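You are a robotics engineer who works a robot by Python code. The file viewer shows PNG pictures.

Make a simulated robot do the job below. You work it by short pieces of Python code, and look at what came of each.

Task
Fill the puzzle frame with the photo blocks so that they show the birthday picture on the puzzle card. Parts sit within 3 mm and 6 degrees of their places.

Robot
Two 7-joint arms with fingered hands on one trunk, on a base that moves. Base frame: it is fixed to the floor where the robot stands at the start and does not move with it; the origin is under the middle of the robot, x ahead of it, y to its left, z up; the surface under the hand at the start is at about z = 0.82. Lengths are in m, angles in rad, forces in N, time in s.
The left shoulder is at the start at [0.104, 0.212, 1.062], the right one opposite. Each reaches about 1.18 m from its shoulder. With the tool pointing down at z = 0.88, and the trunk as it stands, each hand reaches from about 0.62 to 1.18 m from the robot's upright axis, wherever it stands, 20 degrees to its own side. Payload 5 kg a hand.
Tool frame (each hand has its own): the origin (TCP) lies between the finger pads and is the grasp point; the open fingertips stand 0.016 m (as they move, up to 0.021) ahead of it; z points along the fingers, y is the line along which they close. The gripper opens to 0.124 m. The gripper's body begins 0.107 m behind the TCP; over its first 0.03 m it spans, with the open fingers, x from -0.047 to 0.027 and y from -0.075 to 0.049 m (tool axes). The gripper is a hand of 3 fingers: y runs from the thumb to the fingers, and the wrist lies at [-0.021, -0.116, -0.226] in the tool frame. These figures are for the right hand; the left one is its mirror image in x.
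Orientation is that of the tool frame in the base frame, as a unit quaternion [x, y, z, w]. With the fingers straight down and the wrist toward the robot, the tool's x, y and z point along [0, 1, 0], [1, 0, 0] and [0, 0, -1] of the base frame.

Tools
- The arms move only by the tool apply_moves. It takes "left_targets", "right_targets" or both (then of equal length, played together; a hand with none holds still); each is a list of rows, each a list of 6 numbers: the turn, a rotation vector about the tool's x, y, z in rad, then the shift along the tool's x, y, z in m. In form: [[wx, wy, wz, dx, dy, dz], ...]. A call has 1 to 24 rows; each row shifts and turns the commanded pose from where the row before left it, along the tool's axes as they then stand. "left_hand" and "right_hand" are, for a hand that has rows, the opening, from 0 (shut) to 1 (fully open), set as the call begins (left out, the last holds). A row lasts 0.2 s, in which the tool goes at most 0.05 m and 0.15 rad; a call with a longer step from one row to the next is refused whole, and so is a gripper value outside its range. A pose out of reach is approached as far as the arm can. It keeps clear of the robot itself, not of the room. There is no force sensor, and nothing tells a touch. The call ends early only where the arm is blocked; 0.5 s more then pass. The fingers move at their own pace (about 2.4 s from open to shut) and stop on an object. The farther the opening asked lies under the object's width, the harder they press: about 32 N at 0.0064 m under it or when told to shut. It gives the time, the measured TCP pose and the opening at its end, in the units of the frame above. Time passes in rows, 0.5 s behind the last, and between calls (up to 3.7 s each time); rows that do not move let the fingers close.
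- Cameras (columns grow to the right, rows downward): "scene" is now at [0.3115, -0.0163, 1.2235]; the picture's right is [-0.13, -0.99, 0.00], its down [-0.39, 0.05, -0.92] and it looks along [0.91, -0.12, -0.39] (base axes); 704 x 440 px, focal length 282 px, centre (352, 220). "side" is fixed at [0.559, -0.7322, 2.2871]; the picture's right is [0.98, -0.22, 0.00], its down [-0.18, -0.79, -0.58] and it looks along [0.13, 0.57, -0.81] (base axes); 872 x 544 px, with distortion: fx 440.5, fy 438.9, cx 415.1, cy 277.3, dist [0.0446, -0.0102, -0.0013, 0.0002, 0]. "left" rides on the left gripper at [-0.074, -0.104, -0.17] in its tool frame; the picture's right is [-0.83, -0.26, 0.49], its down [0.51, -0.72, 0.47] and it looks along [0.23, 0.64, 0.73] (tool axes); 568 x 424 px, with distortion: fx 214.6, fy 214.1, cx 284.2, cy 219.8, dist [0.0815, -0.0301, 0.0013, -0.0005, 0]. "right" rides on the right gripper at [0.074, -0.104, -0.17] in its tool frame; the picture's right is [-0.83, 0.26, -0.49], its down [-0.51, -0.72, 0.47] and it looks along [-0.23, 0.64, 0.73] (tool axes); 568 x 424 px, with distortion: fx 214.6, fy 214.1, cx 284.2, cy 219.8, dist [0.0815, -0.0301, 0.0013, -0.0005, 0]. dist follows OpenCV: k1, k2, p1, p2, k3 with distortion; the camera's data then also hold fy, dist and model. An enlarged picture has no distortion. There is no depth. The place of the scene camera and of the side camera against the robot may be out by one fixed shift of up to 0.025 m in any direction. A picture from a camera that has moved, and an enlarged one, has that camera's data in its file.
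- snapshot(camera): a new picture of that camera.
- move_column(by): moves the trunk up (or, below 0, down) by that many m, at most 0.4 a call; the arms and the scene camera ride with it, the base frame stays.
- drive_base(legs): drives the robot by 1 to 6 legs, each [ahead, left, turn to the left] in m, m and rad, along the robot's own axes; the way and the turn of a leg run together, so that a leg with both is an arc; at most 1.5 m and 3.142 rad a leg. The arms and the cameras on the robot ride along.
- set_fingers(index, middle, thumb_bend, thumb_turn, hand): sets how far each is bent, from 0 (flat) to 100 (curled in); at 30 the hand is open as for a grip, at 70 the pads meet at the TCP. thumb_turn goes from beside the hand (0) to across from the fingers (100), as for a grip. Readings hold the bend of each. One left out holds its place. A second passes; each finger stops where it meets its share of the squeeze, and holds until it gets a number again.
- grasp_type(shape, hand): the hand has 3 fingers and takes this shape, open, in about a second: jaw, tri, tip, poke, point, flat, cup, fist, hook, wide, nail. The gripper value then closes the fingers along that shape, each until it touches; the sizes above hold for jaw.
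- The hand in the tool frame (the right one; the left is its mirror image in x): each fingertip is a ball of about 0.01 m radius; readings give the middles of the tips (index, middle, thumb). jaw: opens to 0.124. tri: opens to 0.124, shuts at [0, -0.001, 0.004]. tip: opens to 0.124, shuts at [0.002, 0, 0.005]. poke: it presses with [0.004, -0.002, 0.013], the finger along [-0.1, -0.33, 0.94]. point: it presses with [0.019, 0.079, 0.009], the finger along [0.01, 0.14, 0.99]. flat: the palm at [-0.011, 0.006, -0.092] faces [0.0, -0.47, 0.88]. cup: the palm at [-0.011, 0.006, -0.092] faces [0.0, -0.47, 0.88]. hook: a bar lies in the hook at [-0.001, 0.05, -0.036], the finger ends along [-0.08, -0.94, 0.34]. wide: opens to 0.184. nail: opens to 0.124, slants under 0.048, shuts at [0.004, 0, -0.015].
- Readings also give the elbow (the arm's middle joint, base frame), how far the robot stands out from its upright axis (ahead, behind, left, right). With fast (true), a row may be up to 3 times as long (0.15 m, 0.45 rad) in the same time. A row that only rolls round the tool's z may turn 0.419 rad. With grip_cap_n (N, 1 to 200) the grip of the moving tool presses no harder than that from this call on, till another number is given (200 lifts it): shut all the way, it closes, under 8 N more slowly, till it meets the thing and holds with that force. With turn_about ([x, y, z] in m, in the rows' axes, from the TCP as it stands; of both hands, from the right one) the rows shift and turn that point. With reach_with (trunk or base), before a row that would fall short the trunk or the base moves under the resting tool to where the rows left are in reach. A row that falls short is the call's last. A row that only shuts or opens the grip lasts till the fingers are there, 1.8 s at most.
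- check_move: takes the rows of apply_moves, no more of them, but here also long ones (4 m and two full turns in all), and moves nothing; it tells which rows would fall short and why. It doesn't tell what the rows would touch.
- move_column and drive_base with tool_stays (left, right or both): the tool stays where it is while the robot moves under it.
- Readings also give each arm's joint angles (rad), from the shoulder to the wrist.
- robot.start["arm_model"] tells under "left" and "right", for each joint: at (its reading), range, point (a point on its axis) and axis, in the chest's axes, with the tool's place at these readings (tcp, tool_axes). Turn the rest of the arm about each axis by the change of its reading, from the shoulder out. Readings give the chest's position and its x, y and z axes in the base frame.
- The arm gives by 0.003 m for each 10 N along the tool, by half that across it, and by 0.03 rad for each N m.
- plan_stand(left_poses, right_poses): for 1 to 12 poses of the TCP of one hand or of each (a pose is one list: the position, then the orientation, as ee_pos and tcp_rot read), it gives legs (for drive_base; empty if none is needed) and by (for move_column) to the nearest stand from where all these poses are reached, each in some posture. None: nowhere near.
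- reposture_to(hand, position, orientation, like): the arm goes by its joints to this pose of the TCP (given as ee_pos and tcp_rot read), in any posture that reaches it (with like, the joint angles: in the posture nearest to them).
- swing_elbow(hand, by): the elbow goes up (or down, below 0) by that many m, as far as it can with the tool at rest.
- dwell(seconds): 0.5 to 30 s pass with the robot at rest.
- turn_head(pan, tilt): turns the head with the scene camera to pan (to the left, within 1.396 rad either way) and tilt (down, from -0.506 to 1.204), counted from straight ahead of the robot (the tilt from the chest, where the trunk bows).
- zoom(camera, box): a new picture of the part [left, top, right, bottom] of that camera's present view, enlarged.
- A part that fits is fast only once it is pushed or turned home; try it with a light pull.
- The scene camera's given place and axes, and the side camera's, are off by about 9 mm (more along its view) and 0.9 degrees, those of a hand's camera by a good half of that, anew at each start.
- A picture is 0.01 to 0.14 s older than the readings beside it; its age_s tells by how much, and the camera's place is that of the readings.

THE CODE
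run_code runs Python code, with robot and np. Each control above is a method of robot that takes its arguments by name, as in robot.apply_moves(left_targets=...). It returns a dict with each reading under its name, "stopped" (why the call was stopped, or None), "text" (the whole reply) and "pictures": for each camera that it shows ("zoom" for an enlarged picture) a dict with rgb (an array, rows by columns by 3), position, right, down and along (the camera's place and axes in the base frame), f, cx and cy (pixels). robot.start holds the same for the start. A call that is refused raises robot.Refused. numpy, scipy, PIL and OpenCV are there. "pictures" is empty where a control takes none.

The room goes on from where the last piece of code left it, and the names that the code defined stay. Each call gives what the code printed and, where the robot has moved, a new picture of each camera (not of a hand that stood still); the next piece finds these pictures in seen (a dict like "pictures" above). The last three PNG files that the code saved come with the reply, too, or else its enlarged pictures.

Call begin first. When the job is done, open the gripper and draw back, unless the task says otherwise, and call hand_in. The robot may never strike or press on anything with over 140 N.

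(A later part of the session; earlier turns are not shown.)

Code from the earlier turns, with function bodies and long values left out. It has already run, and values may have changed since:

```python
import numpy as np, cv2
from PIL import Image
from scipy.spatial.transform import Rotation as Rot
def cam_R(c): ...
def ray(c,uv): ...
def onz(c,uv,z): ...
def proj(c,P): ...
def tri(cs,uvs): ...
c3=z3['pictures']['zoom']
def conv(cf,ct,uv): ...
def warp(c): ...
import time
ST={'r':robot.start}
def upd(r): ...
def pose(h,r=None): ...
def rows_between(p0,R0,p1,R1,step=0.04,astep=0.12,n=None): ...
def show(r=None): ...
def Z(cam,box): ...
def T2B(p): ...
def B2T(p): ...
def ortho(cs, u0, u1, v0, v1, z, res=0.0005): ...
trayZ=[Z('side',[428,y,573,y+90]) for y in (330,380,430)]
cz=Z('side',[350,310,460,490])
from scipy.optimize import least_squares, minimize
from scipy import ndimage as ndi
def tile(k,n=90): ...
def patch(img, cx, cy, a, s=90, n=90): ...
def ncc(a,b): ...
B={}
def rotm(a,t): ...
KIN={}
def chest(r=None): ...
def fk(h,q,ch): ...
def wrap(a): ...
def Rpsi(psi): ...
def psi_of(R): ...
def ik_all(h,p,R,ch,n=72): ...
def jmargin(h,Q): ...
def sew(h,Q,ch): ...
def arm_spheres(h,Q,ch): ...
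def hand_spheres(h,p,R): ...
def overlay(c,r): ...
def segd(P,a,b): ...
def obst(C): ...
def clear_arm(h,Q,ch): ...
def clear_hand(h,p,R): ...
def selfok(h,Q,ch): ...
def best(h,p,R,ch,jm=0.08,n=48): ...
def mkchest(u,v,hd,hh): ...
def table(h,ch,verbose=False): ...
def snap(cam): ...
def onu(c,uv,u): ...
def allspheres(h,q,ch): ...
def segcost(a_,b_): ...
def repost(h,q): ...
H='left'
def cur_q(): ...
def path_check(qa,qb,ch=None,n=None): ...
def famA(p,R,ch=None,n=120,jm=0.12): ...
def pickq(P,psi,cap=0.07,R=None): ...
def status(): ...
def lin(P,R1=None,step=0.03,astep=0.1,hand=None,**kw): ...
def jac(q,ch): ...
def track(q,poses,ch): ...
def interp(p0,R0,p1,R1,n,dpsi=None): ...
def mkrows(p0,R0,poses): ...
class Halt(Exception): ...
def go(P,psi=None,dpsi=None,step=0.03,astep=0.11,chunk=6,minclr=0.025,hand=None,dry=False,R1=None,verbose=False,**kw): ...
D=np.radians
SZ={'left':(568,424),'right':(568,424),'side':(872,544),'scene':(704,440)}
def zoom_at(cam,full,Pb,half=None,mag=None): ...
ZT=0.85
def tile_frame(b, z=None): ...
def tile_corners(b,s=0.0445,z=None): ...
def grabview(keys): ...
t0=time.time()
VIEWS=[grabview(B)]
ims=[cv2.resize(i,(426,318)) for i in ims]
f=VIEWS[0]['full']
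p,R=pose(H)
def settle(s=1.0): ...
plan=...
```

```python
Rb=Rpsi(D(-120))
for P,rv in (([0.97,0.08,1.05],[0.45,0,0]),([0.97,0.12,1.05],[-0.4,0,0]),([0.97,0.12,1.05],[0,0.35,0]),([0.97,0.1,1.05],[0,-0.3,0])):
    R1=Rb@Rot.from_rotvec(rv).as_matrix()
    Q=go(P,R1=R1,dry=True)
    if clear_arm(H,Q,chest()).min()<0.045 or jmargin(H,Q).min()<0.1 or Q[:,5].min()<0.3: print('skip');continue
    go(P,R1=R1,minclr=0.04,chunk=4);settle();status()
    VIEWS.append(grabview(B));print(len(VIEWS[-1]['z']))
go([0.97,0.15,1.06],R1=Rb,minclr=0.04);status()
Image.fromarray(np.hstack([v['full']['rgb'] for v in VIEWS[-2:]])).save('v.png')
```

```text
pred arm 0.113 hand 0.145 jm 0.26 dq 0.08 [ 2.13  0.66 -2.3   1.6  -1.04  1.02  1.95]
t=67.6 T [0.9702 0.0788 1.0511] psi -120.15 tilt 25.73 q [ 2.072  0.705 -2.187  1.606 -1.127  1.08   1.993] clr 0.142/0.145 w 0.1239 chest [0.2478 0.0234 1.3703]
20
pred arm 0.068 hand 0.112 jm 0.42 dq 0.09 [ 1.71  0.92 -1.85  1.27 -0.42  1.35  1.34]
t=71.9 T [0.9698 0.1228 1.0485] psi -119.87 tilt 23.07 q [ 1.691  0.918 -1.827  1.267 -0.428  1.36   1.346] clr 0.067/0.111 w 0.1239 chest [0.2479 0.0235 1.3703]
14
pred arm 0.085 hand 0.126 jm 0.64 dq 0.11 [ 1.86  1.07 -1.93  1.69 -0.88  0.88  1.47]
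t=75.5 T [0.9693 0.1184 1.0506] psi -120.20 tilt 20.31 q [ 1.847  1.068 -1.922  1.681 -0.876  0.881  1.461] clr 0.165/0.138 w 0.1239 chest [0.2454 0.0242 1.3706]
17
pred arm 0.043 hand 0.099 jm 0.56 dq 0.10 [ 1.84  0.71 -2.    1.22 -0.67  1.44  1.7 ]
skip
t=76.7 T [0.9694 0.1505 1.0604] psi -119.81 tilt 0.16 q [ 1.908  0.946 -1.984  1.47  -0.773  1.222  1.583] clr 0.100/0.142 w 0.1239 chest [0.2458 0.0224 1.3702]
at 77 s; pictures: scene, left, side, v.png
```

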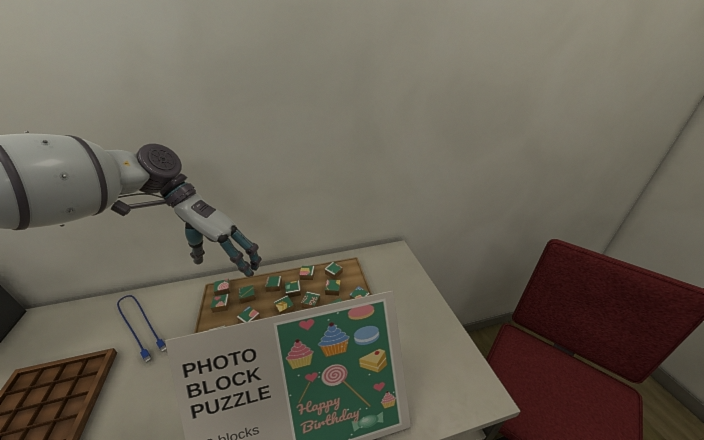

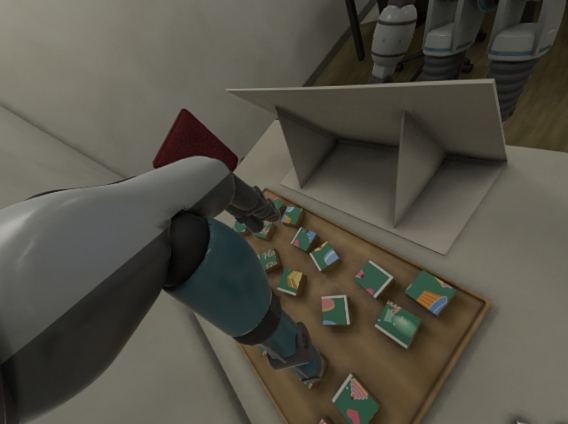

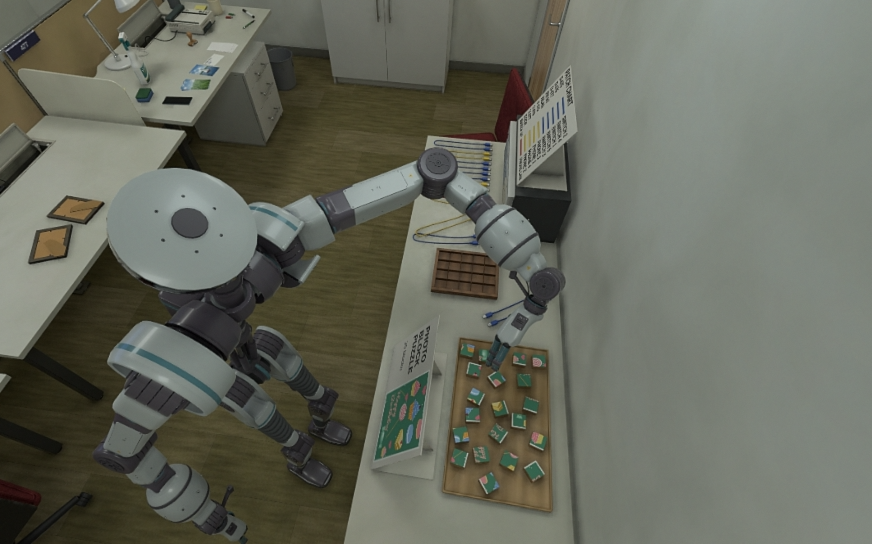

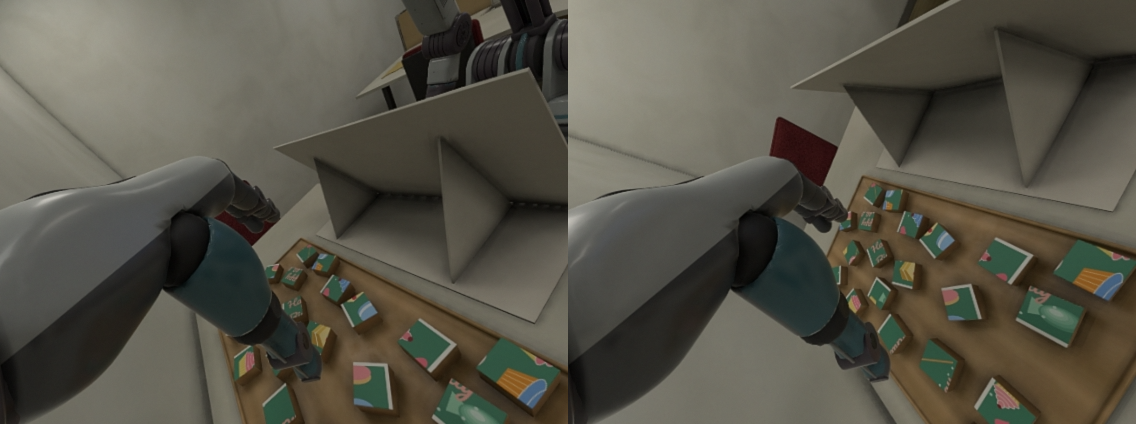

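```python
PS=0.0444;RES=0.0003
def feat(im):
    im=im.astype(np.float32)+4;s=im.sum(-1)
    return np.stack([(im[...,1]-im[...,0])/s,(im[...,1]-im[...,2])/s],-1)
NT=int(round(PS/RES));MB=4
def mktemplate(k):
    t=tile(k,NT).astype(np.float32)*np.array([0.93,1.0,1.03])
    T=np.zeros((NT+2*MB,NT+2*MB,3),np.float32);T[:]=(150,108,62);T[MB:-MB,MB:-MB]=t
    return cv2.GaussianBlur(feat(cv2.GaussianBlur(T,(0,0),0.7)),(0,0),1.2)
TPL={k:mktemplate(k) for k in B}
def sample(c,F,o,ex,ey,n,res=RES):
    g=(np.arange(n)-(n-1)/2)*res;X,Y=np.meshgrid(g,g)
    uv=proj(c,o+X.reshape(-1,1)*ex+Y.reshape(-1,1)*ey).astype(np.float32)
    mx=uv[:,0].reshape(n,n);my=uv[:,1].reshape(n,n)
    ok=(mx>0)&(my>0)&(mx<F.shape[1]-1)&(my<F.shape[0]-1)
    return cv2.remap(F,mx,my,cv2.INTER_LINEAR,borderMode=cv2.BORDER_REPLICATE),ok
def bil(F,uv):
    return np.stack([ndi.map_coordinates(F[...,i],[uv[:,1],uv[:,0]],order=1,mode='nearest') for i in range(F.shape[2])],-1)
def match_tile(c,k,o,ex,ey,search=0.02,dof=4,angles=(0,)):
    F=feat(cv2.GaussianBlur(c['rgb'],(0,0),0.7));T=TPL[k];n=T.shape[0];m=int(search/RES)
    bestm=None
    for a in angles:
        e1=np.cos(a)*ex+np.sin(a)*ey;e2=-np.sin(a)*ex+np.cos(a)*ey
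        P,ok=sample(c,F,o,e1,e2,n+2*m)
        M=cv2.matchTemplate(P,T,cv2.TM_CCOEFF_NORMED);_,mx,_,loc=cv2.minMaxLoc(M)
        if bestm is None or mx>bestm[0]:bestm=(mx,o+(loc[0]-m)*RES*e1+(loc[1]-m)*RES*e2,e1,e2)
    _,o,ex,ey=bestm
    g=(np.arange(0,n,2)-(n-1)/2)*RES*(PS/(NT*RES));X,Y=[x.ravel() for x in np.meshgrid(g,g)];t=T[::2,::2].reshape(-1,2)
    A=np.c_[t,np.ones(len(t))]
    Fb=cv2.GaussianBlur(F,(0,0),1.0)
    def frame(x):
        x=np.r_[x,np.zeros(6-len(x))];a=x[2]*.02;s=1+x[3]*.02
        e1=np.cos(a)*ex+np.sin(a)*ey;e2=-np.sin(a)*ex+np.cos(a)*ey
        return o+x[0]*1e-3*ex+x[1]*1e-3*ey,(s+x[4]*.02)*e1+x[5]*.02*e2,(s-x[4]*.02)*e2+x[5]*.02*e1
    def obs(x):
        o1,e1,e2=frame(x);return bil(Fb,proj(c,o1+X[:,None]*e1+Y[:,None]*e2))
    Ap=np.linalg.pinv(A)
    def res(x):
        y=obs(x);return (y-A@(Ap@y)).ravel()
    s=least_squares(res,np.zeros(dof)+1e-2,diff_step=None,jac=lambda x:np.stack([(res(x+d)-res(x-d))/0.1 for d in np.eye(dof)*.05],1),loss='soft_l1',f_scale=0.02,max_nfev=15)
    y=obs(s.x);y0=y-y.mean(0);t0=t-t.mean(0);sc=(y0*t0).sum()/np.sqrt((y0**2).sum()*(t0**2).sum())
    o1,e1,e2=frame(s.x)
    return dict(score=float(sc),o=o1,ex=e1,ey=e2,uv=proj(c,[o1]+[o1+PS/2*(i*e1+j*e2) for i,j in((-1,-1),(1,-1),(1,1),(-1,1))]))
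t0=time.time();OBS=[]
for i,v in enumerate(VIEWS):
    s=''
    for k,c in v['z'].items():
        m=match_tile(c,k,*tile_frame(B[k]),search=0.025,dof=6)
        s+=' %d%d:%.2f'%(*k,m['score'])
        if m['score']>0.93: OBS.append((i,k,c,m))
    print(i,s)
print(len(OBS),time.time()-t0)
```

```text
0  00:0.99 03:0.99 11:0.99 13:0.99 21:0.99 23:0.99 32:0.98 33:0.99 41:0.98 42:0.98
1  00:0.99 01:0.62 03:0.99 10:0.99 11:0.22 12:0.81 13:0.99 21:0.99 23:0.99 30:0.99 32:0.99 33:0.98 41:0.98 42:0.64 43:0.98
2  00:0.99 01:0.99 03:0.99 10:0.99 11:0.98 12:0.99 13:0.99 20:0.05 21:0.99 22:0.99 23:0.99 30:0.99 31:0.63 32:0.98 33:0.99 41:0.98 42:0.98 43:0.99
3  00:0.99 01:0.99 02:0.98 03:0.99 11:0.99 12:0.46 13:0.99 20:0.29 23:0.99 30:0.47 31:0.69 42:0.98
4  00:0.99 01:0.99 02:0.63 03:0.99 10:0.99 11:0.99 12:0.99 13:0.99 20:0.97 22:0.08 23:0.64 30:-0.06 31:0.10 40:0.87 42:0.98 43:0.17
5  00:0.99 01:0.99 02:0.23 03:0.99 10:0.41 11:0.99 12:0.99 13:0.99 20:0.97 22:0.68 23:0.99 30:0.98 31:0.48 32:0.31 40:0.32 41:0.16 42:0.98 43:0.31
6  00:0.99 01:0.99 02:0.30 03:0.99 10:0.05 11:0.99 12:0.99 13:0.99 20:0.98 21:0.99 22:0.02 23:0.99 30:0.77 31:0.03 32:0.95 33:0.99 40:0.18 41:0.11 42:0.98 43:0.24
7  00:0.99 01:0.99 02:0.90 03:0.99 10:0.99 12:0.99 13:0.99 20:0.96 22:0.08 23:0.69 30:0.81 31:0.95 40:0.21 43:0.32
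8  00:0.99 01:0.99 02:0.75 03:0.99 10:0.81 12:0.99 13:0.99 20:0.97 22:0.97 23:0.99 30:0.97 31:0.96 32:0.98 40:0.52 41:0.99 42:0.98 43:0.98
98 36.12008881568909
at 77 s; pictures: none, as the robot has not moved
```

```python
def applyoff(c,x):
    R=cam_R(c).T;R2=R@Rot.from_rotvec(x[:3]).as_matrix();d=dict(c)
    d['position']=np.array(c['position'])+R@x[3:6];d['right'],d['down'],d['along']=R2.T;return d
SOBS=[]
for k in B:
    cc=max(trayZ,key=lambda c:(lambda uv:min(uv[:,1].min(),545-uv[:,1].max()))(proj(c,tile_corners(B[k]))))
    m=match_tile(cc,k,*tile_frame(B[k]),search=0.004,dof=6);SOBS.append((k,cc,m))
print([round(m['score'],2) for _,_,m in SOBS])
keys=sorted(B);nv=len(VIEWS)
def unpack(x):
    return x[:6],x[6:12],x[12],x[13],{k:x[14+3*i:17+3*i] for i,k in enumerate(keys)},x[74:].reshape(nv,6)
wts=np.array([1,.4,.4,.4,.4])[:,None]
def perr(c,b,z,s,uv):
    P=np.r_[[tile_frame(b,z)[0]],tile_corners(b,s,z)];d=(P[0]-c['position'])@c['along']
    return ((proj(c,P)-uv)*d/c['f']*1e3*wts).ravel()
def bres(x,sig=(0.002,0.0006)):
    ho,so,z,s,bb,vn=unpack(x);out=[]
    for i,k,c,m in OBS:
        if m['score']>0.975: out.append(perr(applyoff(c,ho+vn[i]),bb[k],z,s,m['uv'])/0.15)
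    for k,c,m in SOBS: out.append(perr(applyoff(c,so),bb[k],z,s,m['uv'])/0.15)
    out+= [(vn/np.repeat(sig,3)).ravel(),ho/np.repeat([.02,.01],3),so/np.repeat([.03,.03],3)]
    return np.concatenate(out)
x0=np.r_[np.zeros(12),0.85,PS,np.concatenate([B[k] for k in keys]),np.zeros(6*nv)]
t0=time.time();sol=least_squares(bres,x0,loss='soft_l1',x_scale='jac',max_nfev=25);print(time.time()-t0)
ho,so,z,s,bb,vn=unpack(sol.x)
print('hand off',ho,'side off',so,'z',z,'s',s,'rms',np.sqrt(np.mean(sol.fun**2))*.15)
print((vn*1e3).round(2))
cov=np.linalg.inv(sol.jac.T@sol.jac);print('sd',np.sqrt(np.diag(cov))[:14])
for k in keys:print(k,bb[k],((bb[k]-B[k])*[1e3,1e3,57.3]).round(1))
```

```text
[0.98, 0.98, 0.99, 0.98, 0.99, 0.98, 0.98, 0.98, 0.98, 0.98, 0.98, 0.98, 0.97, 0.97, 0.96, 0.97, 0.98, 0.97, 0.95, 0.97]
28.900813579559326
hand off [ 0.0053  0.0002 -0.0024 -0.0001 -0.0113 -0.0002] side off [-0.0001  0.0003  0.0001  0.0002  0.0001  0.    ] z 0.8502288213335926 s 0.04456393394248597 rms 0.13093879292747815
[[ -7.06 -10.26   3.33  -2.81   2.31   2.12]
 [-10.46  -4.95   2.48  -3.5    3.27   3.49]
 [ -8.84  -3.62   0.94  -2.58   2.6    1.52]
 [ -2.9   -2.34  -4.17   0.35  -0.03   1.11]
 [ -6.68   4.05  -3.17   1.6   -0.37  -1.73]
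 [-12.47   7.73  -2.34   2.18   2.37  -1.95]
 [ -8.96   5.51  -1.14   1.05   2.89  -2.19]
 [-10.49   4.38  -0.89   3.03  -0.75  -2.33]
 [ -9.88   1.44   1.5    0.49   0.76  -4.43]]
sd [0.0049 0.0029 0.0039 0.0022 0.0023 0.0037 0.0014 0.0033 0.0045 0.0047 0.0046 0.0174 0.004  0.0006]
(0, 0) [0.8955 0.1657 1.437 ] [ 0.5 -0.4  0. ]
(0, 1) [ 0.9009  0.0063 -1.4639] [ 0.6 -0.4  0. ]
(0, 2) [ 0.9619 -0.1905 -2.538 ] [ 0.4 -0.2 -0. ]
(0, 3) [ 0.9749  0.1432 -2.4354] [ 0.7 -0.4  0.2]
(1, 0) [ 1.1101 -0.0459  2.8275] [ 0.6 -0.2 -0. ]
(1, 1) [0.8683 0.2369 1.465 ] [ 0.5 -0.5  0.1]
(1, 2) [ 0.868  -0.0624 -1.2975] [ 0.5 -0.3  0.1]
(1, 3) [0.9085 0.0698 1.1789] [ 0.6 -0.6  0.1]
(2, 0) [ 0.8689 -0.1321 -1.7776] [ 0.6 -0.1  0.1]
(2, 1) [ 1.1197  0.2304 -1.5099] [ 0.6 -0.4  0.1]
(2, 2) [ 1.0209 -0.1176 -0.3586] [ 0.4 -0.2  0. ]
(2, 3) [0.9888 0.0405 1.9235] [ 0.8 -0.4  0.1]
(3, 0) [ 0.9854 -0.0407 -2.1184] [ 0.7 -0.2  0.1]
(3, 1) [ 0.9353 -0.1126  0.2587] [ 0.6 -0.3 -0.1]
(3, 2) [ 1.0682  0.1509 -1.4792] [ 0.6 -0.3 -0.1]
(3, 3) [ 1.0528  0.2292 -0.0612] [ 0.6 -0.5  0.2]
(4, 0) [ 1.0964 -0.137  -0.9317] [ 0.5 -0.1  0.2]
(4, 1) [1.0901 0.0677 1.3686] [ 0.7 -0.5  0.1]
(4, 2) [ 0.9319  0.2243 -3.0844] [ 0.9 -0.3 -0.1]
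(4, 3) [ 1.0498  0.0081 -0.0314] [ 0.4 -0.3  0.1]
at 77 s; pictures: none, as the robot has not moved
```

```python
def gn(f,x,it=6,eps=1e-6,k=2.0,verbose=False):
    x=x.copy()
    for i in range(it):
        r=f(x);J=np.stack([(f(x+d)-r)/eps for d in np.eye(len(x))*eps],1)
        for j in range(5):
            rr=r if j==0 else r+J@dx
            w=np.ones(len(r)) if (i==0 or k is None) else 1/np.sqrt(np.maximum(1,abs(rr)/k))
            dx=np.linalg.lstsq(J*w[:,None],-r*w,rcond=None)[0]
        x+=dx
        if verbose:print(i,np.sqrt(np.mean(r**2)),abs(dx).max())
        if abs(dx).max()<2e-6:break
    return x,f(x),J
xs,rs,J=gn(bres,x0,6,verbose=True)
ho,so,z,s,bb,vn=unpack(xs)
print('hand off',ho,'side off',so,'z',z,'s',s,'rms',np.sqrt(np.mean(rs**2))*.15)
print((vn*1e3).round(2))
cov=np.linalg.inv(J.T@J);print('sd',np.sqrt(np.diag(cov))[:14])
for k in keys:print(k,bb[k],((bb[k]-B[k])*[1e3,1e3,57.3]).round(1))
```

```text
0 25.596990704006068 0.033422559268563946
1 0.47123296582674806 0.0002163587024765197
2 0.31498300768479204 2.1945490522194103e-06
3 0.31498300525107914 6.4343847116070274e-09
hand off [-0.0021  0.0034  0.0007 -0.0011 -0.0049  0.0067] side off [ 0.0008  0.0085  0.0007 -0.0009  0.0136  0.0332] z 0.8520572617505096 s 0.04350793991798275 rms 0.047247450787658705
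[[-0.4   0.08 -0.74  0.14  0.4   0.14]
 [ 0.65 -0.47  0.3  -0.11 -0.31  0.58]
 [-0.58  0.87  0.06 -0.05  0.31 -0.66]
 [-0.05  0.28 -1.56  0.46 -0.32 -0.09]
 [ 1.14 -0.06 -0.01  0.14 -0.01  0.22]
 [-1.16  1.17  0.08  0.31  0.14  0.83]
 [-1.33 -1.59  0.98 -0.82  0.   -0.33]
 [ 0.88  1.56 -0.66  0.58 -0.21 -0.08]
 [ 0.83 -1.81  1.56 -0.64 -0.   -0.59]]
sd [0.0016 0.0015 0.002  0.0007 0.0006 0.0013 0.0012 0.0018 0.0023 0.0023 0.0024 0.0053 0.0012 0.0002]
(0, 0) [0.9024 0.16   1.4325] [ 7.4 -6.1 -0.3]
(0, 1) [ 0.9069  0.0044 -1.469 ] [ 6.6 -2.3 -0.2]
(0, 2) [ 0.9653 -0.1881 -2.5438] [ 3.9  2.1 -0.3]
(0, 3) [ 0.9797  0.1377 -2.4398] [ 5.5 -5.9 -0. ]
(1, 0) [ 1.1109 -0.0476  2.8223] [ 1.4 -1.9 -0.3]
(1, 1) [0.8763 0.2295 1.4608] [ 8.5 -7.9 -0.2]
(1, 2) [ 0.8744 -0.0626 -1.3026] [ 6.9 -0.5 -0.2]
(1, 3) [0.9145 0.0664 1.1736] [ 6.7 -4.  -0.2]
(2, 0) [ 0.8749 -0.1307 -1.7827] [ 6.6  1.2 -0.1]
(2, 1) [ 1.1218  0.2225 -1.5138] [ 2.7 -8.2 -0.1]
(2, 2) [ 1.0232 -0.1173 -0.364 ] [ 2.8  0.1 -0.3]
(2, 3) [0.9928 0.0374 1.9183] [ 4.8 -3.6 -0.2]
(3, 0) [ 0.989  -0.042  -2.1237] [ 4.4 -1.5 -0.2]
(3, 1) [ 0.9397 -0.112   0.254 ] [ 5.   0.4 -0.4]
(3, 2) [ 1.0709  0.145  -1.4836] [ 3.3 -6.2 -0.4]
(3, 3) [ 1.0563  0.2215 -0.0649] [ 4.1 -8.1 -0. ]
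(4, 0) [ 1.097  -0.1364 -0.9365] [ 1.1  0.5 -0.1]
(4, 1) [1.0919 0.0635 1.3641] [ 2.5 -4.6 -0.1]
(4, 2) [ 0.9382  0.217  -3.0885] [ 7.1 -7.6 -0.4]
(4, 3) [ 1.0522  0.0055 -0.0363] [ 2.8 -3.  -0.2]
at 77 s; pictures: none, as the robot has not moved
```

```python
HO,SO=ho.copy(),so.copy();ZT=float(z);PSZ=float(s);B={k:bb[k].copy() for k in keys}
def fixL(c):return applyoff(c,HO)
def fixS(c):return applyoff(c,SO)
print('frame',B2T(onz(fixS(c3),[(211,120),(636,167),(625,439),(174,385)],0.845)))
print('cardtop',B2T(tri([fixS(cz),fixL(VIEWS[5]['full'])],[(485,441),(252,39)])[0]))
go([0.93,0.45,1.04],D(-120),dry=True)
go([0.93,0.45,1.04],D(-120),chunk=4,minclr=0.05);status()
go([0.87,0.56,0.95],D(-120),chunk=4,minclr=0.05,hand=0.45);settle();status()
print(ST['r']['left_fingertips'],ST['r']['left_bend'])
upd(robot.turn_head(pan=0.8,tilt=0.65));settle();status()
FV=[]
def frame_view():
    full=snap('left');C=T2B([[0.70,0.48,.845],[0.98,0.48,.845],[0.98,0.70,.845],[0.70,0.70,.845]])
    zs=[]
    for du in (0.77,0.91):
        for dv in (0.53,0.64):
            C=T2B([[du+a,dv+b,.845] for a in(-.07,.07) for b in(-.06,.06)])
            q=(C-full['position'])@cam_R(full).T
            if q[:,2].min()<0.04: continue
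            zs.append(zoom_at('left',full,C))
    return dict(full=full,z=zs,r=ST['r'])
FV.append(frame_view())
ims=[c['rgb'][:421,:568] for c in FV[-1]['z']]
ims=[cv2.resize(i,(568,424)) for i in ims]
while len(ims)<4:ims.append(ims[0]*0)
Image.fromarray(np.vstack([np.hstack(ims[:2]),np.hstack(ims[2:])])).save('v.png')
sc=snap('scene');p,R=pose(H)
Image.fromarray(zoom_at('scene',sc,np.array([p+[0,0,.05]]),mag=4)['rgb']).save('h.png')
```

```text
frame [[0.7205 0.6812 0.845 ]
 [0.9777 0.6806 0.845 ]
 [0.9763 0.4827 0.845 ]
 [0.7203 0.484  0.845 ]]
cardtop [ 0.7622 -0.196   1.0831]
pred arm 0.103 hand 0.140 jm 0.50 dq 0.04 [ 1.92  1.3  -2.03  1.35 -0.83  1.5   1.21]
t=81.4 T [0.9308 0.4511 1.0395] psi -119.81 tilt 0.00 q [ 1.883  1.302 -1.988  1.337 -0.841  1.506  1.215] clr 0.145/0.181 w 0.1239 chest [0.2455 0.0243 1.3715]
t=84.9 T [0.8703 0.559  0.9498] psi -119.81 tilt 0.00 q [ 1.806  1.414 -2.082  1.279 -0.84   1.466  0.979] clr 0.103/0.147 w 0.0551 chest [0.2467 0.0219 1.3703]
[[-0.0088, 0.0366, 0.0045], [0.0147, 0.0378, 0.0047], [-0.0002, -0.038, 0.0027]] [52.0, 52.0, 52.0, 100.0]
t=87.4 T [0.8703 0.559  0.9498] psi -119.81 tilt 0.00 q [ 1.806  1.414 -2.082  1.279 -0.84   1.466  0.979] clr 0.103/0.147 w 0.0551 chest [0.2467 0.0219 1.3703]
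at 87 s; pictures: scene, left, side, v.png, h.png
```

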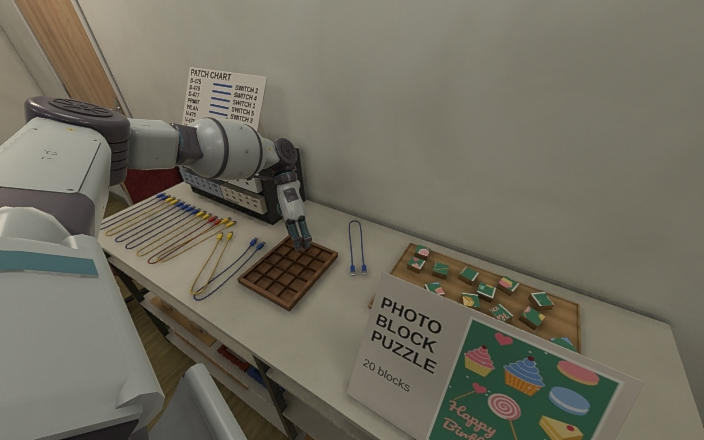

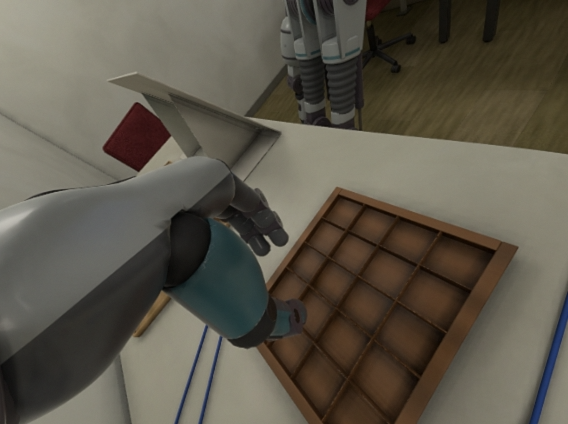

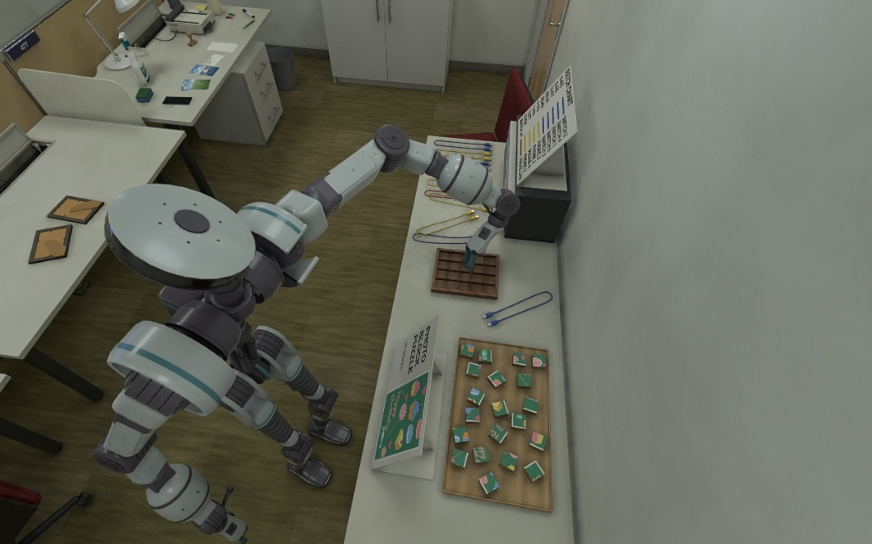

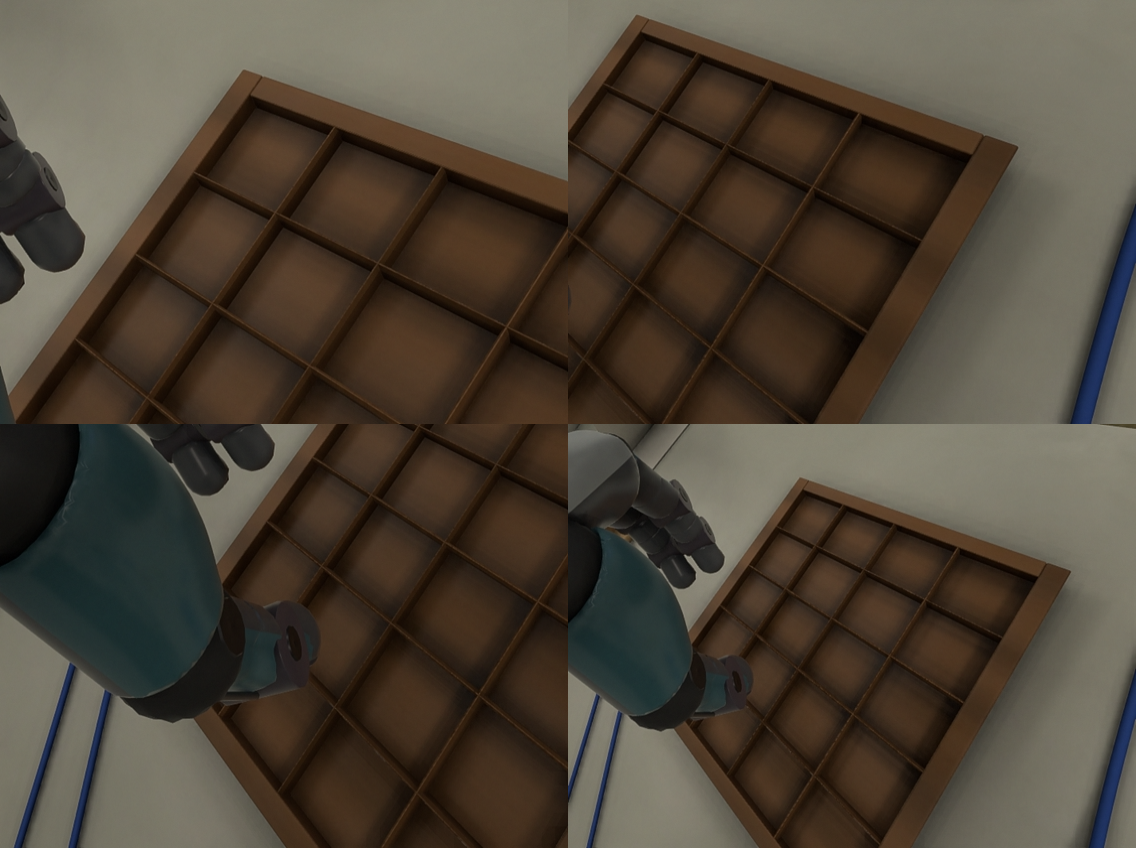

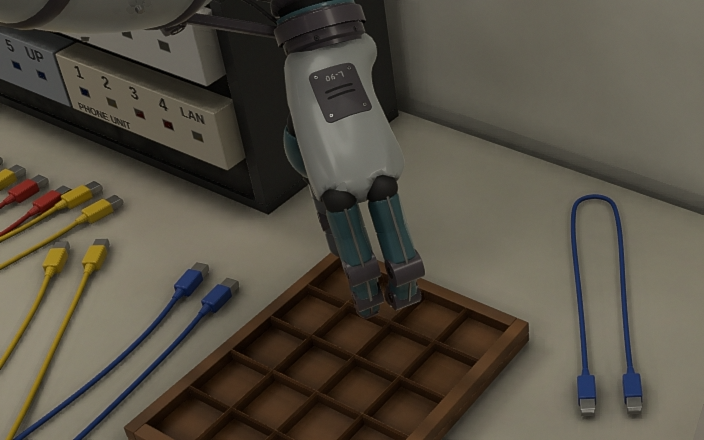

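```python
for P,ps in (([0.88,0.53,0.97],-90),([0.76,0.52,0.97],180),([0.78,0.68,0.97],90)):
    go(P,D(ps),dry=True)
    go(P,D(ps),chunk=4,minclr=0.05);settle();status();FV.append(frame_view())
def orth_frame(v,z,res=0.00025):
    return ortho([fixL(c) for c in v['z']],0.705,0.995,0.46,0.70,z,res)
ims=[np.clip(orth_frame(v,0.845,0.0005)*2.,0,255).astype(np.uint8) for v in FV]
Image.fromarray(np.vstack([np.hstack(ims[:2]),np.hstack(ims[2:])])).save('v.png')
```

```text
pred arm 0.104 hand 0.158 jm 0.49 dq 0.10 [ 1.85  1.53 -2.06  1.44 -0.82  1.19  1.45]
t=90.4 T [0.8803 0.53   0.9688] psi -90.13 tilt 0.26 q [ 1.819  1.536 -2.021  1.442 -0.82   1.183  1.449] clr 0.130/0.176 w 0.0551 chest [0.2466 0.0219 1.3703]
pred arm 0.129 hand 0.179 jm 0.23 dq 0.08 [ 1.84  1.51 -2.04  1.75 -1.33  1.78  0.48]
t=96.4 T [0.7588 0.52   0.9715] psi 179.82 tilt 0.26 q [ 1.84   1.513 -2.033  1.752 -1.33   1.782  0.48 ] clr 0.231/0.221 w 0.0551 chest [0.2467 0.0219 1.3704]
pred arm 0.219 hand 0.189 jm 0.15 dq 0.11 [ 1.82  1.8  -2.    1.93 -2.3   1.54 -1.04]
t=102.8 T [0.78   0.6798 0.9697] psi 90.21 tilt 0.26 q [ 1.761  1.789 -1.979  1.93  -2.302  1.525 -1.023] clr 0.263/0.190 w 0.0557 chest [0.2436 0.0233 1.3733]
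at 103 s; pictures: scene, left, side, v.png
```

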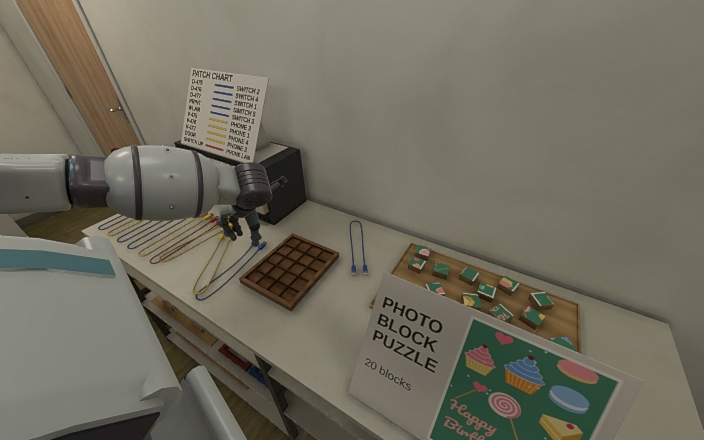

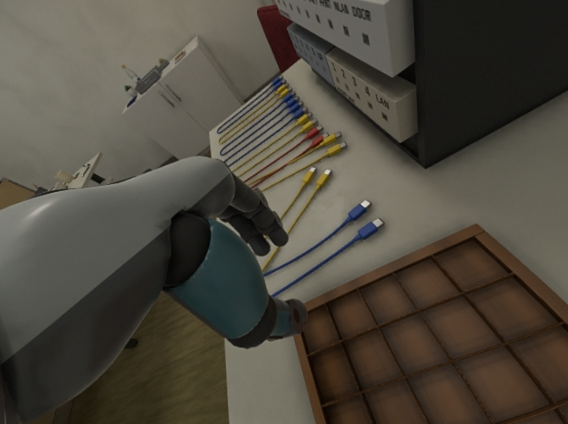

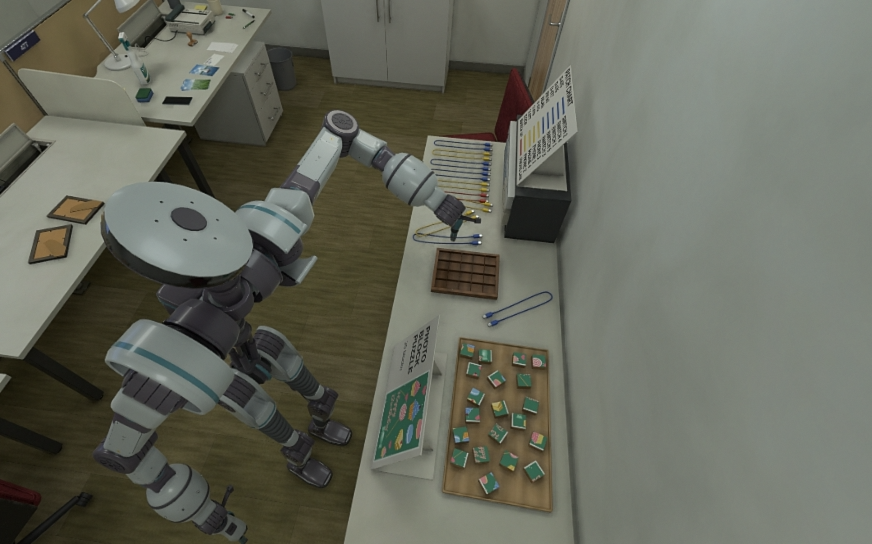

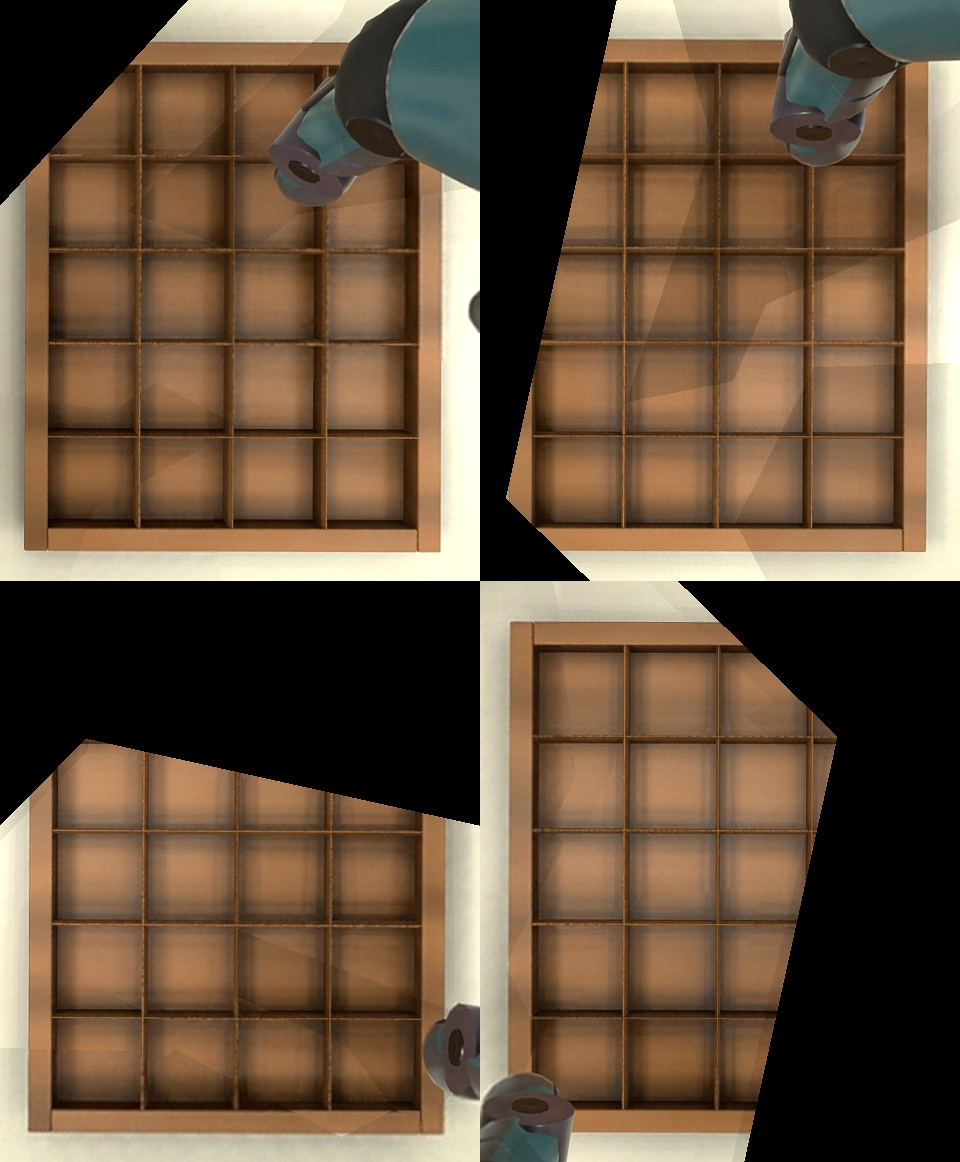

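```python
full=snap('left');fl=fixL(full)
print(B2T(fl['position']))
zs=[zoom_at('left',fl,T2B([[u_,v_,0.845]]),mag=6) for u_,v_ in ((0.965,0.672),(0.872,0.628),(0.80,0.672),(0.872,0.56))]
ims=[cv2.resize(np.clip(c['rgb']*2.2,0,255).astype(np.uint8),(568,424)) for c in zs]
Image.fromarray(np.vstack([np.hstack(ims[:2]),np.hstack(ims[2:])])).save('v.png')
sfull=snap('side');SF=zoom_at('side',fixS(sfull),T2B([[0.85,0.58,0.845]]),mag=6)
Image.fromarray(np.clip(ortho([fixS(SF)],0.705,0.995,0.46,0.70,0.845,0.00033)*2.,0,255).astype(np.uint8)).save('s.png')
```

```text
[0.8539 0.583  1.1368]
at 103 s; pictures: v.png, s.png
```

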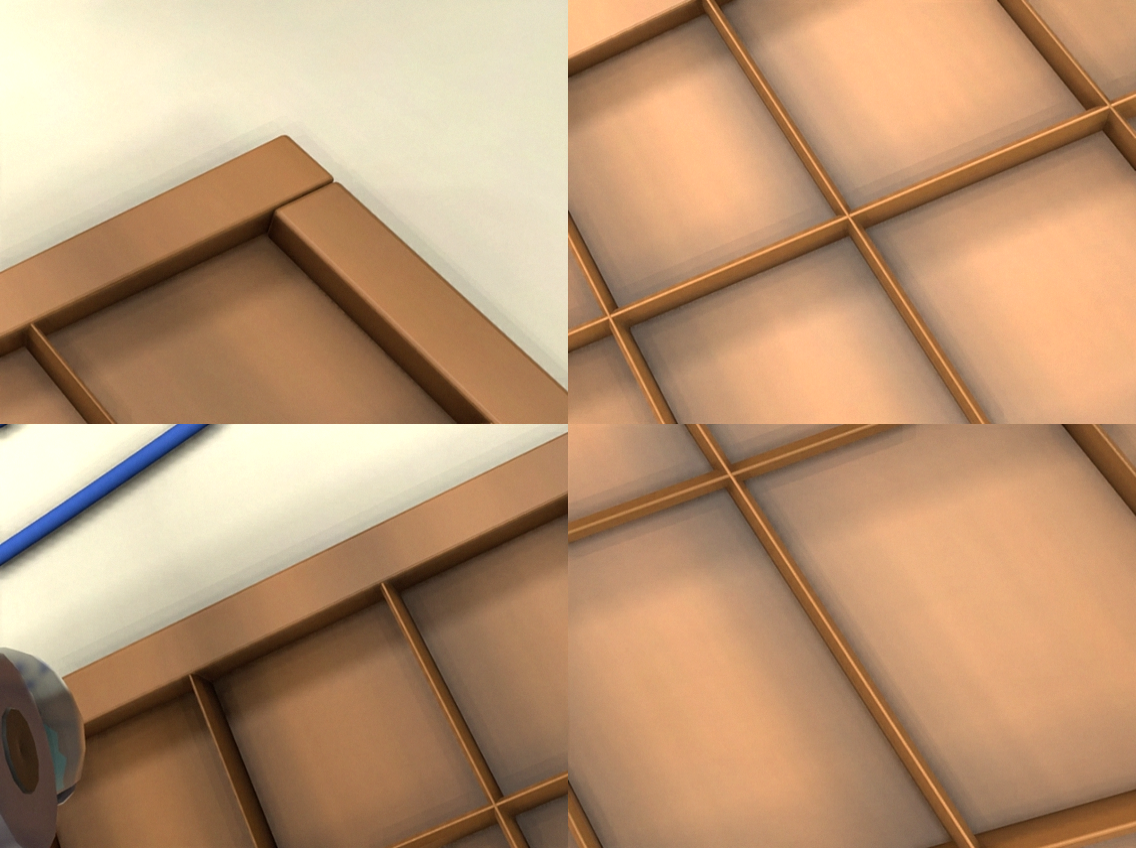

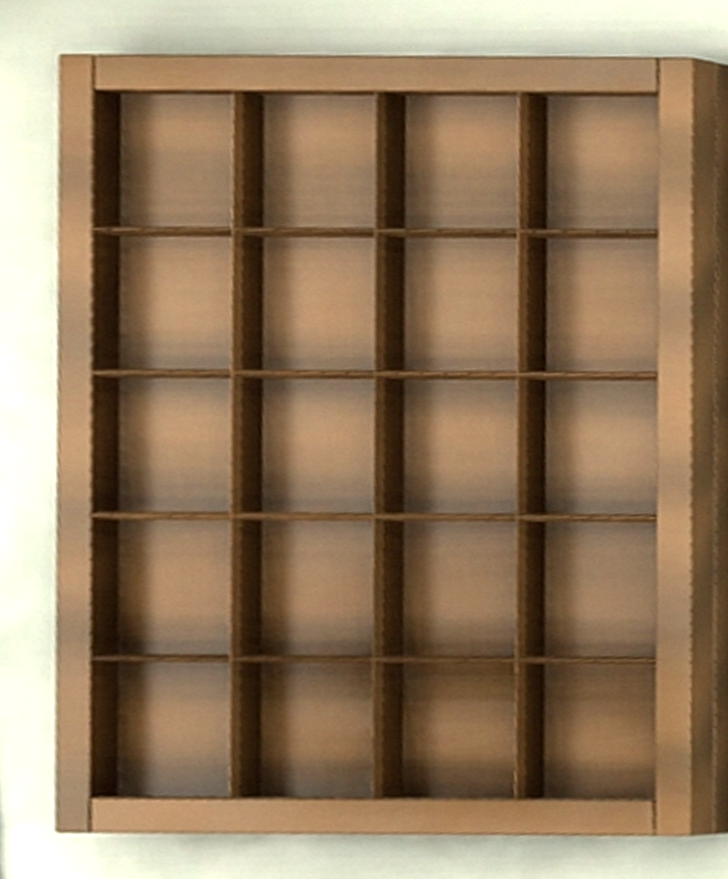

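```python
FV.append(dict(full=full,z=zs,r=ST['r']))
# frame params: u0,v0,yaw,pitch,Ao,Bo,Ai,Bi,zt,zr
FR=np.array([0.8465,0.5825,0.,0.0468,0.1275,0.104,0.116,0.0925,0.843,0.843])
def f2b(FR,abz):
    abz=np.atleast_2d(abz);c,s=np.cos(FR[2]),np.sin(FR[2])
    return T2B(np.c_[FR[0]+c*abz[:,0]-s*abz[:,1],FR[1]+s*abz[:,0]+c*abz[:,1],abz[:,2]])
def b2f(FR,P):
    T=B2T(np.atleast_2d(P));c,s=np.cos(FR[2]),np.sin(FR[2]);x=T[:,0]-FR[0];y=T[:,1]-FR[1]
    return np.c_[c*x+s*y,-s*x+c*y,T[:,2]]
# lines: (kind,axis,idx): axis0: a=const
LINES=[('r',0,i) for i in(-1.5,-.5,.5,1.5)]+[('r',1,j) for j in(-1,0,1)]+[(k,ax,s_) for k in 'oi' for ax in(0,1) for s_ in(-1,1)]
def line_cz(FR,L):
    k,ax,i=L
    if k=='r':return i*FR[3],FR[9]
    if k=='o':return i*FR[4+ax],FR[8]
    return i*FR[6+ax],FR[8]
def line_ts(FR,L):
    n=4 if L[1]==0 else 5
    ts=np.concatenate([(j-(n-1)/2)*FR[3]+np.array([-.015,-.009,-.003,.003,.009,.015]) for j in range(n)])
    return ts
def isbrown(rgb): return (rgb[...,0]>1.22*rgb[...,1])&(rgb[...,1]>1.1*rgb[...,2])
def detect_frame(c,FR,sr=0.003,visible=None):
    # c: corrected camera; returns list of (line index, uv)
    im=c['rgb'].astype(np.float32);Hh,Ww=im.shape[:2];cam=b2f(FR,c['position'])[0];out=[]
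    st=0.0001;off=np.arange(-sr-.0015,sr+.0015,st);al=np.linspace(-.0025,.0025,9)
    for li,L in enumerate(LINES):
        cc,zz=line_cz(FR,L);k,ax,sg=L
        if k=='o' and sg*(cam[ax]-cc)>-0.01: continue
        if k=='i' and sg*(cam[ax]-cc)>-0.05: continue
        for t in line_ts(FR,L):
            def P(o_,t_):
                X=np.zeros((o_.size,3));X[:,ax]=cc+o_.ravel();X[:,1-ax]=t_.ravel();X[:,2]=zz;return f2b(FR,X)
            P0=P(np.array([0.]),np.array([t]));q=((P0-c['position'])@cam_R(c).T)[0]
            if q[2]<0.05:continue
            uv0=proj(c,P0)[0]
            if not(8<uv0[0]<Ww-8 and 8<uv0[1]<Hh-8):continue
            if visible is not None and not visible(c,P0[0]):continue
            O,A=np.meshgrid(off,t+al,indexing='ij');uv=proj(c,P(O,A))
            if uv.min()<1 or uv[:,0].max()>Ww-2 or uv[:,1].max()>Hh-2:continue
            pr=bil(im,uv).reshape(len(off),len(al),3).mean(1);lum=np.log(pr.sum(1)+10)
            px=np.linalg.norm(c['position']-P0[0])/c['f'];sig=max(0.0002,0.7*px)/st
            mid=abs(off)<sr
            if k=='r':
                resp=-ndi.gaussian_filter1d(lum,sig*1.2,order=2,mode='nearest')*(sig*1.2)**2;thr=0.02
            elif k=='o':
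                g=pr[:,2]/(pr[:,0]+5);resp=sg*ndi.gaussian_filter1d(pr[:,2],sig,order=1,mode='nearest')*sig/(pr[:,2].max()+1);thr=0.1
            else:
                resp=sg*ndi.gaussian_filter1d(lum,sig,order=1,mode='nearest')*sig;thr=0.06
            j=np.argmax(np.where(mid,resp,-9))
            if resp[j]<thr or not(mid[j-1] and mid[j+1]):continue
            lo,hi=max(0,j-13),min(len(off)-1,j+13)
            if k=='o':
                a_,b_=(pr[lo],pr[hi]) if sg>0 else (pr[hi],pr[lo])
                if not isbrown(a_) or isbrown(b_) or b_[1]<1.3*a_[1]:continue
            elif not isbrown(pr[lo:hi]).all():continue
            d=0.5*(resp[j-1]-resp[j+1])/(resp[j-1]-2*resp[j]+resp[j+1])
            out.append((li,proj(c,P(np.array([off[j]+d*st]),np.array([t])))[0],resp[j]))
    return out
def frame_dirs(c,det):
    # rays in camera frame
    return np.array([d[0] for d in det]),ray(c,[d[1] for d in det])@cam_R(c).T
def frame_res(FR,cpos,cR,li,dirs):
    d=dirs@cR;cz=np.array([line_cz(FR,L) for L in LINES]);ax=np.array([L[1] for L in LINES])[li]
    P=cpos+d*((cz[li,1]-cpos[2])/d[:,2])[:,None];F=b2f(FR,P)
    return F[np.arange(len(li)),ax]-cz[li,0]
allv=[[fixL(c) for c in v['z']] for v in FV]+[[fixS(SF)]]
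vo=np.zeros((len(allv),6))
for sr in (0.004,0.002,0.001):
    data=[]
    for i,cs_ in enumerate(allv):
        L_,D_=[],[]
        for c in cs_:
            c2=applyoff(c,vo[i]);det=detect_frame(c2,FR,sr)
            if det:a_,b_=frame_dirs(c2,det);L_.append(a_);D_.append(b_)
        data.append((np.concatenate(L_),np.concatenate(D_)))
    def fres(x):
        F_=x[:10];v_=x[10:].reshape(-1,6);out=[]
        for i,(li,dd) in enumerate(data):
            c2=applyoff(allv[i][0],v_[i]);out.append(frame_res(F_,c2['position'],cam_R(c2),li,dd)/0.0003)
        out.append((v_/np.repeat([.002,.001],3)).ravel());return np.concatenate(out)
    x,rs,J=gn(fres,np.r_[FR,vo.ravel()],12,k=1.0);FR=x[:10];vo=x[10:].reshape(-1,6)
    print(sr,[len(d[0]) for d in data],FR.round(5),np.median(abs(rs))*.3)
print((vo*1e3).round(1))
for i,(li,dd) in enumerate(data):
    c2=applyoff(allv[i][0],vo[i]);rr=frame_res(FR,c2['position'],cam_R(c2),li,dd)*1e3
    print(i,' '.join('%s%d%+.1f:%.2f(%d)'%(*LINES[l],np.median(rr[li==l]),(li==l).sum()) for l in np.unique(li)))
```

```text
0.004 [805, 866, 824, 786, 101, 179] [ 0.8545  0.5895 -0.0044  0.0024  0.0066  0.0054  0.006   0.0048  1.122   1.122 ] 0.023028482508590836
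Traceback (most recent call last):
  File "code34", line 76, in <module>
    data.append((np.concatenate(L_),np.concatenate(D_)))
                 ~~~~~~~~~~~~~~^^^^
ValueError: need at least one array to concatenate
at 103 s; pictures: none, as the robot has not moved
```

```python
FR=np.array([0.8465,0.5825,0.,0.0468,0.1275,0.104,0.116,0.0925,0.843,0.843])
vo=np.zeros((len(allv),6))
for sr in (0.004,0.002,0.001):
    data=[]
    for i,cs_ in enumerate(allv):
        L_,D_=[],[]
        for c in cs_:
            c2=applyoff(c,vo[i]);det=detect_frame(c2,FR,sr)
            if det:a_,b_=frame_dirs(c2,det);L_.append(a_);D_.append(b_)
        data.append((np.concatenate(L_),np.concatenate(D_)))
    def fres(x):
        F_=x[:10];v_=x[10:].reshape(-1,6);out=[]
        for i,(li,dd) in enumerate(data):
            c2=applyoff(allv[i][0],v_[i]);sc_=(allv[i][0]['position'][2]-0.843)/(c2['position'][2]-F_[9])
            out.append(frame_res(F_,c2['position'],cam_R(c2),li,dd)*sc_/0.0005)
        out.append((v_/np.repeat([.002,.001],3)).ravel());return np.concatenate(out)
    x,rs,J=gn(fres,np.r_[FR,vo.ravel()],12,k=0.5);FR=x[:10];vo=x[10:].reshape(-1,6)
    print(sr,[len(d[0]) for d in data],FR.round(5).tolist(),np.median(abs(rs))*.5)
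print((vo*1e3).round(1))
for i,(li,dd) in enumerate(data):
    c2=applyoff(allv[i][0],vo[i]);rr=frame_res(FR,c2['position'],cam_R(c2),li,dd)*1e3
    print(i,' '.join('%s%d%+.1f:%.2f(%d)'%(*LINES[l],np.median(rr[li==l]),(li==l).sum()) for l in np.unique(li)))
```

```text
0.004 [805, 866, 824, 786, 101, 179] [0.84628, 0.58201, -0.00386, 0.04729, 0.129, 0.10536, 0.11728, 0.09364, 0.84179, 0.84246] 0.09164571001752274
0.002 [807, 890, 807, 748, 104, 247] [0.84673, 0.58175, -0.00378, 0.04737, 0.12895, 0.10534, 0.11723, 0.09362, 0.84194, 0.8426] 0.07275331620343865
0.001 [811, 888, 806, 747, 106, 262] [0.84672, 0.58175, -0.00383, 0.04737, 0.12896, 0.10536, 0.11723, 0.09363, 0.8419, 0.84258] 0.07120018944819335
[[-0.3  0.8  0.3 -0.7 -0.5  0.4]
 [ 0.1  1.2 -0.8  1.1  0.6 -0.3]
 [ 0.9  0.6 -1.8 -0.5  0.2 -0.6]
 [ 0.7 -1.1  0.2  0.3  0.1  0.4]
 [ 0.3 -0.7  0.2 -0.2 -0.4  0.3]
 [ 1.3 -0.8 -0.6 -0.1  0.  -0. ]]
0 r0-1.5:0.07(76) r0-0.5:0.03(81) r0+0.5:-0.02(69) r0+1.5:-0.00(28) r1-1.0:0.07(72) r1+0.0:0.04(95) r1+1.0:0.03(78) o0-1.0:0.01(65) o0+1.0:-0.01(20) o1-1.0:0.05(67) i0-1.0:-0.00(66) i0+1.0:-0.01(21) i1-1.0:-0.02(73)
1 r0-1.5:0.05(71) r0-0.5:-0.03(78) r0+0.5:0.01(73) r0+1.5:-0.09(45) r1-1.0:0.05(88) r1+0.0:-0.01(100) r1+1.0:0.01(60) o0-1.0:0.03(53) o0+1.0:0.05(27) o1-1.0:-0.01(100) i0-1.0:-0.04(58) i0+1.0:0.01(26) i1-1.0:-0.01(102) i1+1.0:0.00(7)
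2 r0-1.5:0.07(91) r0-0.5:-0.06(85) r0+0.5:0.03(43) r1-1.0:0.02(69) r1+0.0:-0.03(54) r1+1.0:0.01(76) o0-1.0:-0.03(87) o1-1.0:-0.05(35) o1+1.0:-0.02(59) i0-1.0:0.04(90) i1-1.0:-0.01(51) i1+1.0:-0.02(66)
3 r0-1.5:-0.04(55) r0-0.5:-0.05(62) r0+0.5:-0.03(47) r0+1.5:0.24(55) r1-1.0:0.16(11) r1+0.0:-0.02(69) r1+1.0:-0.00(112) o0-1.0:0.12(29) o0+1.0:-0.01(34) o1+1.0:-0.03(102) i0-1.0:0.02(32) i0+1.0:-0.00(36) i1+1.0:-0.01(103)
4 r0-1.5:0.08(5) r0-0.5:0.05(8) r0+0.5:-0.05(16) r0+1.5:-0.16(4) r1+0.0:-0.01(4) r1+1.0:-0.08(12) o0+1.0:0.05(6) o1+1.0:-0.07(22) i0+1.0:0.05(6) i1+1.0:0.08(23)
5 r0-1.5:0.00(18) r0-0.5:-0.01(16) r0+0.5:-0.08(24) r0+1.5:-0.08(11) r1-1.0:0.00(29) r1+0.0:0.13(22) r1+1.0:0.04(21) o0-1.0:-0.07(15) o0+1.0:0.10(20) o1+1.0:-0.01(15) i0-1.0:0.17(20) i0+1.0:0.03(24) i1+1.0:-0.07(27)
at 103 s; pictures: none, as the robot has not moved
```

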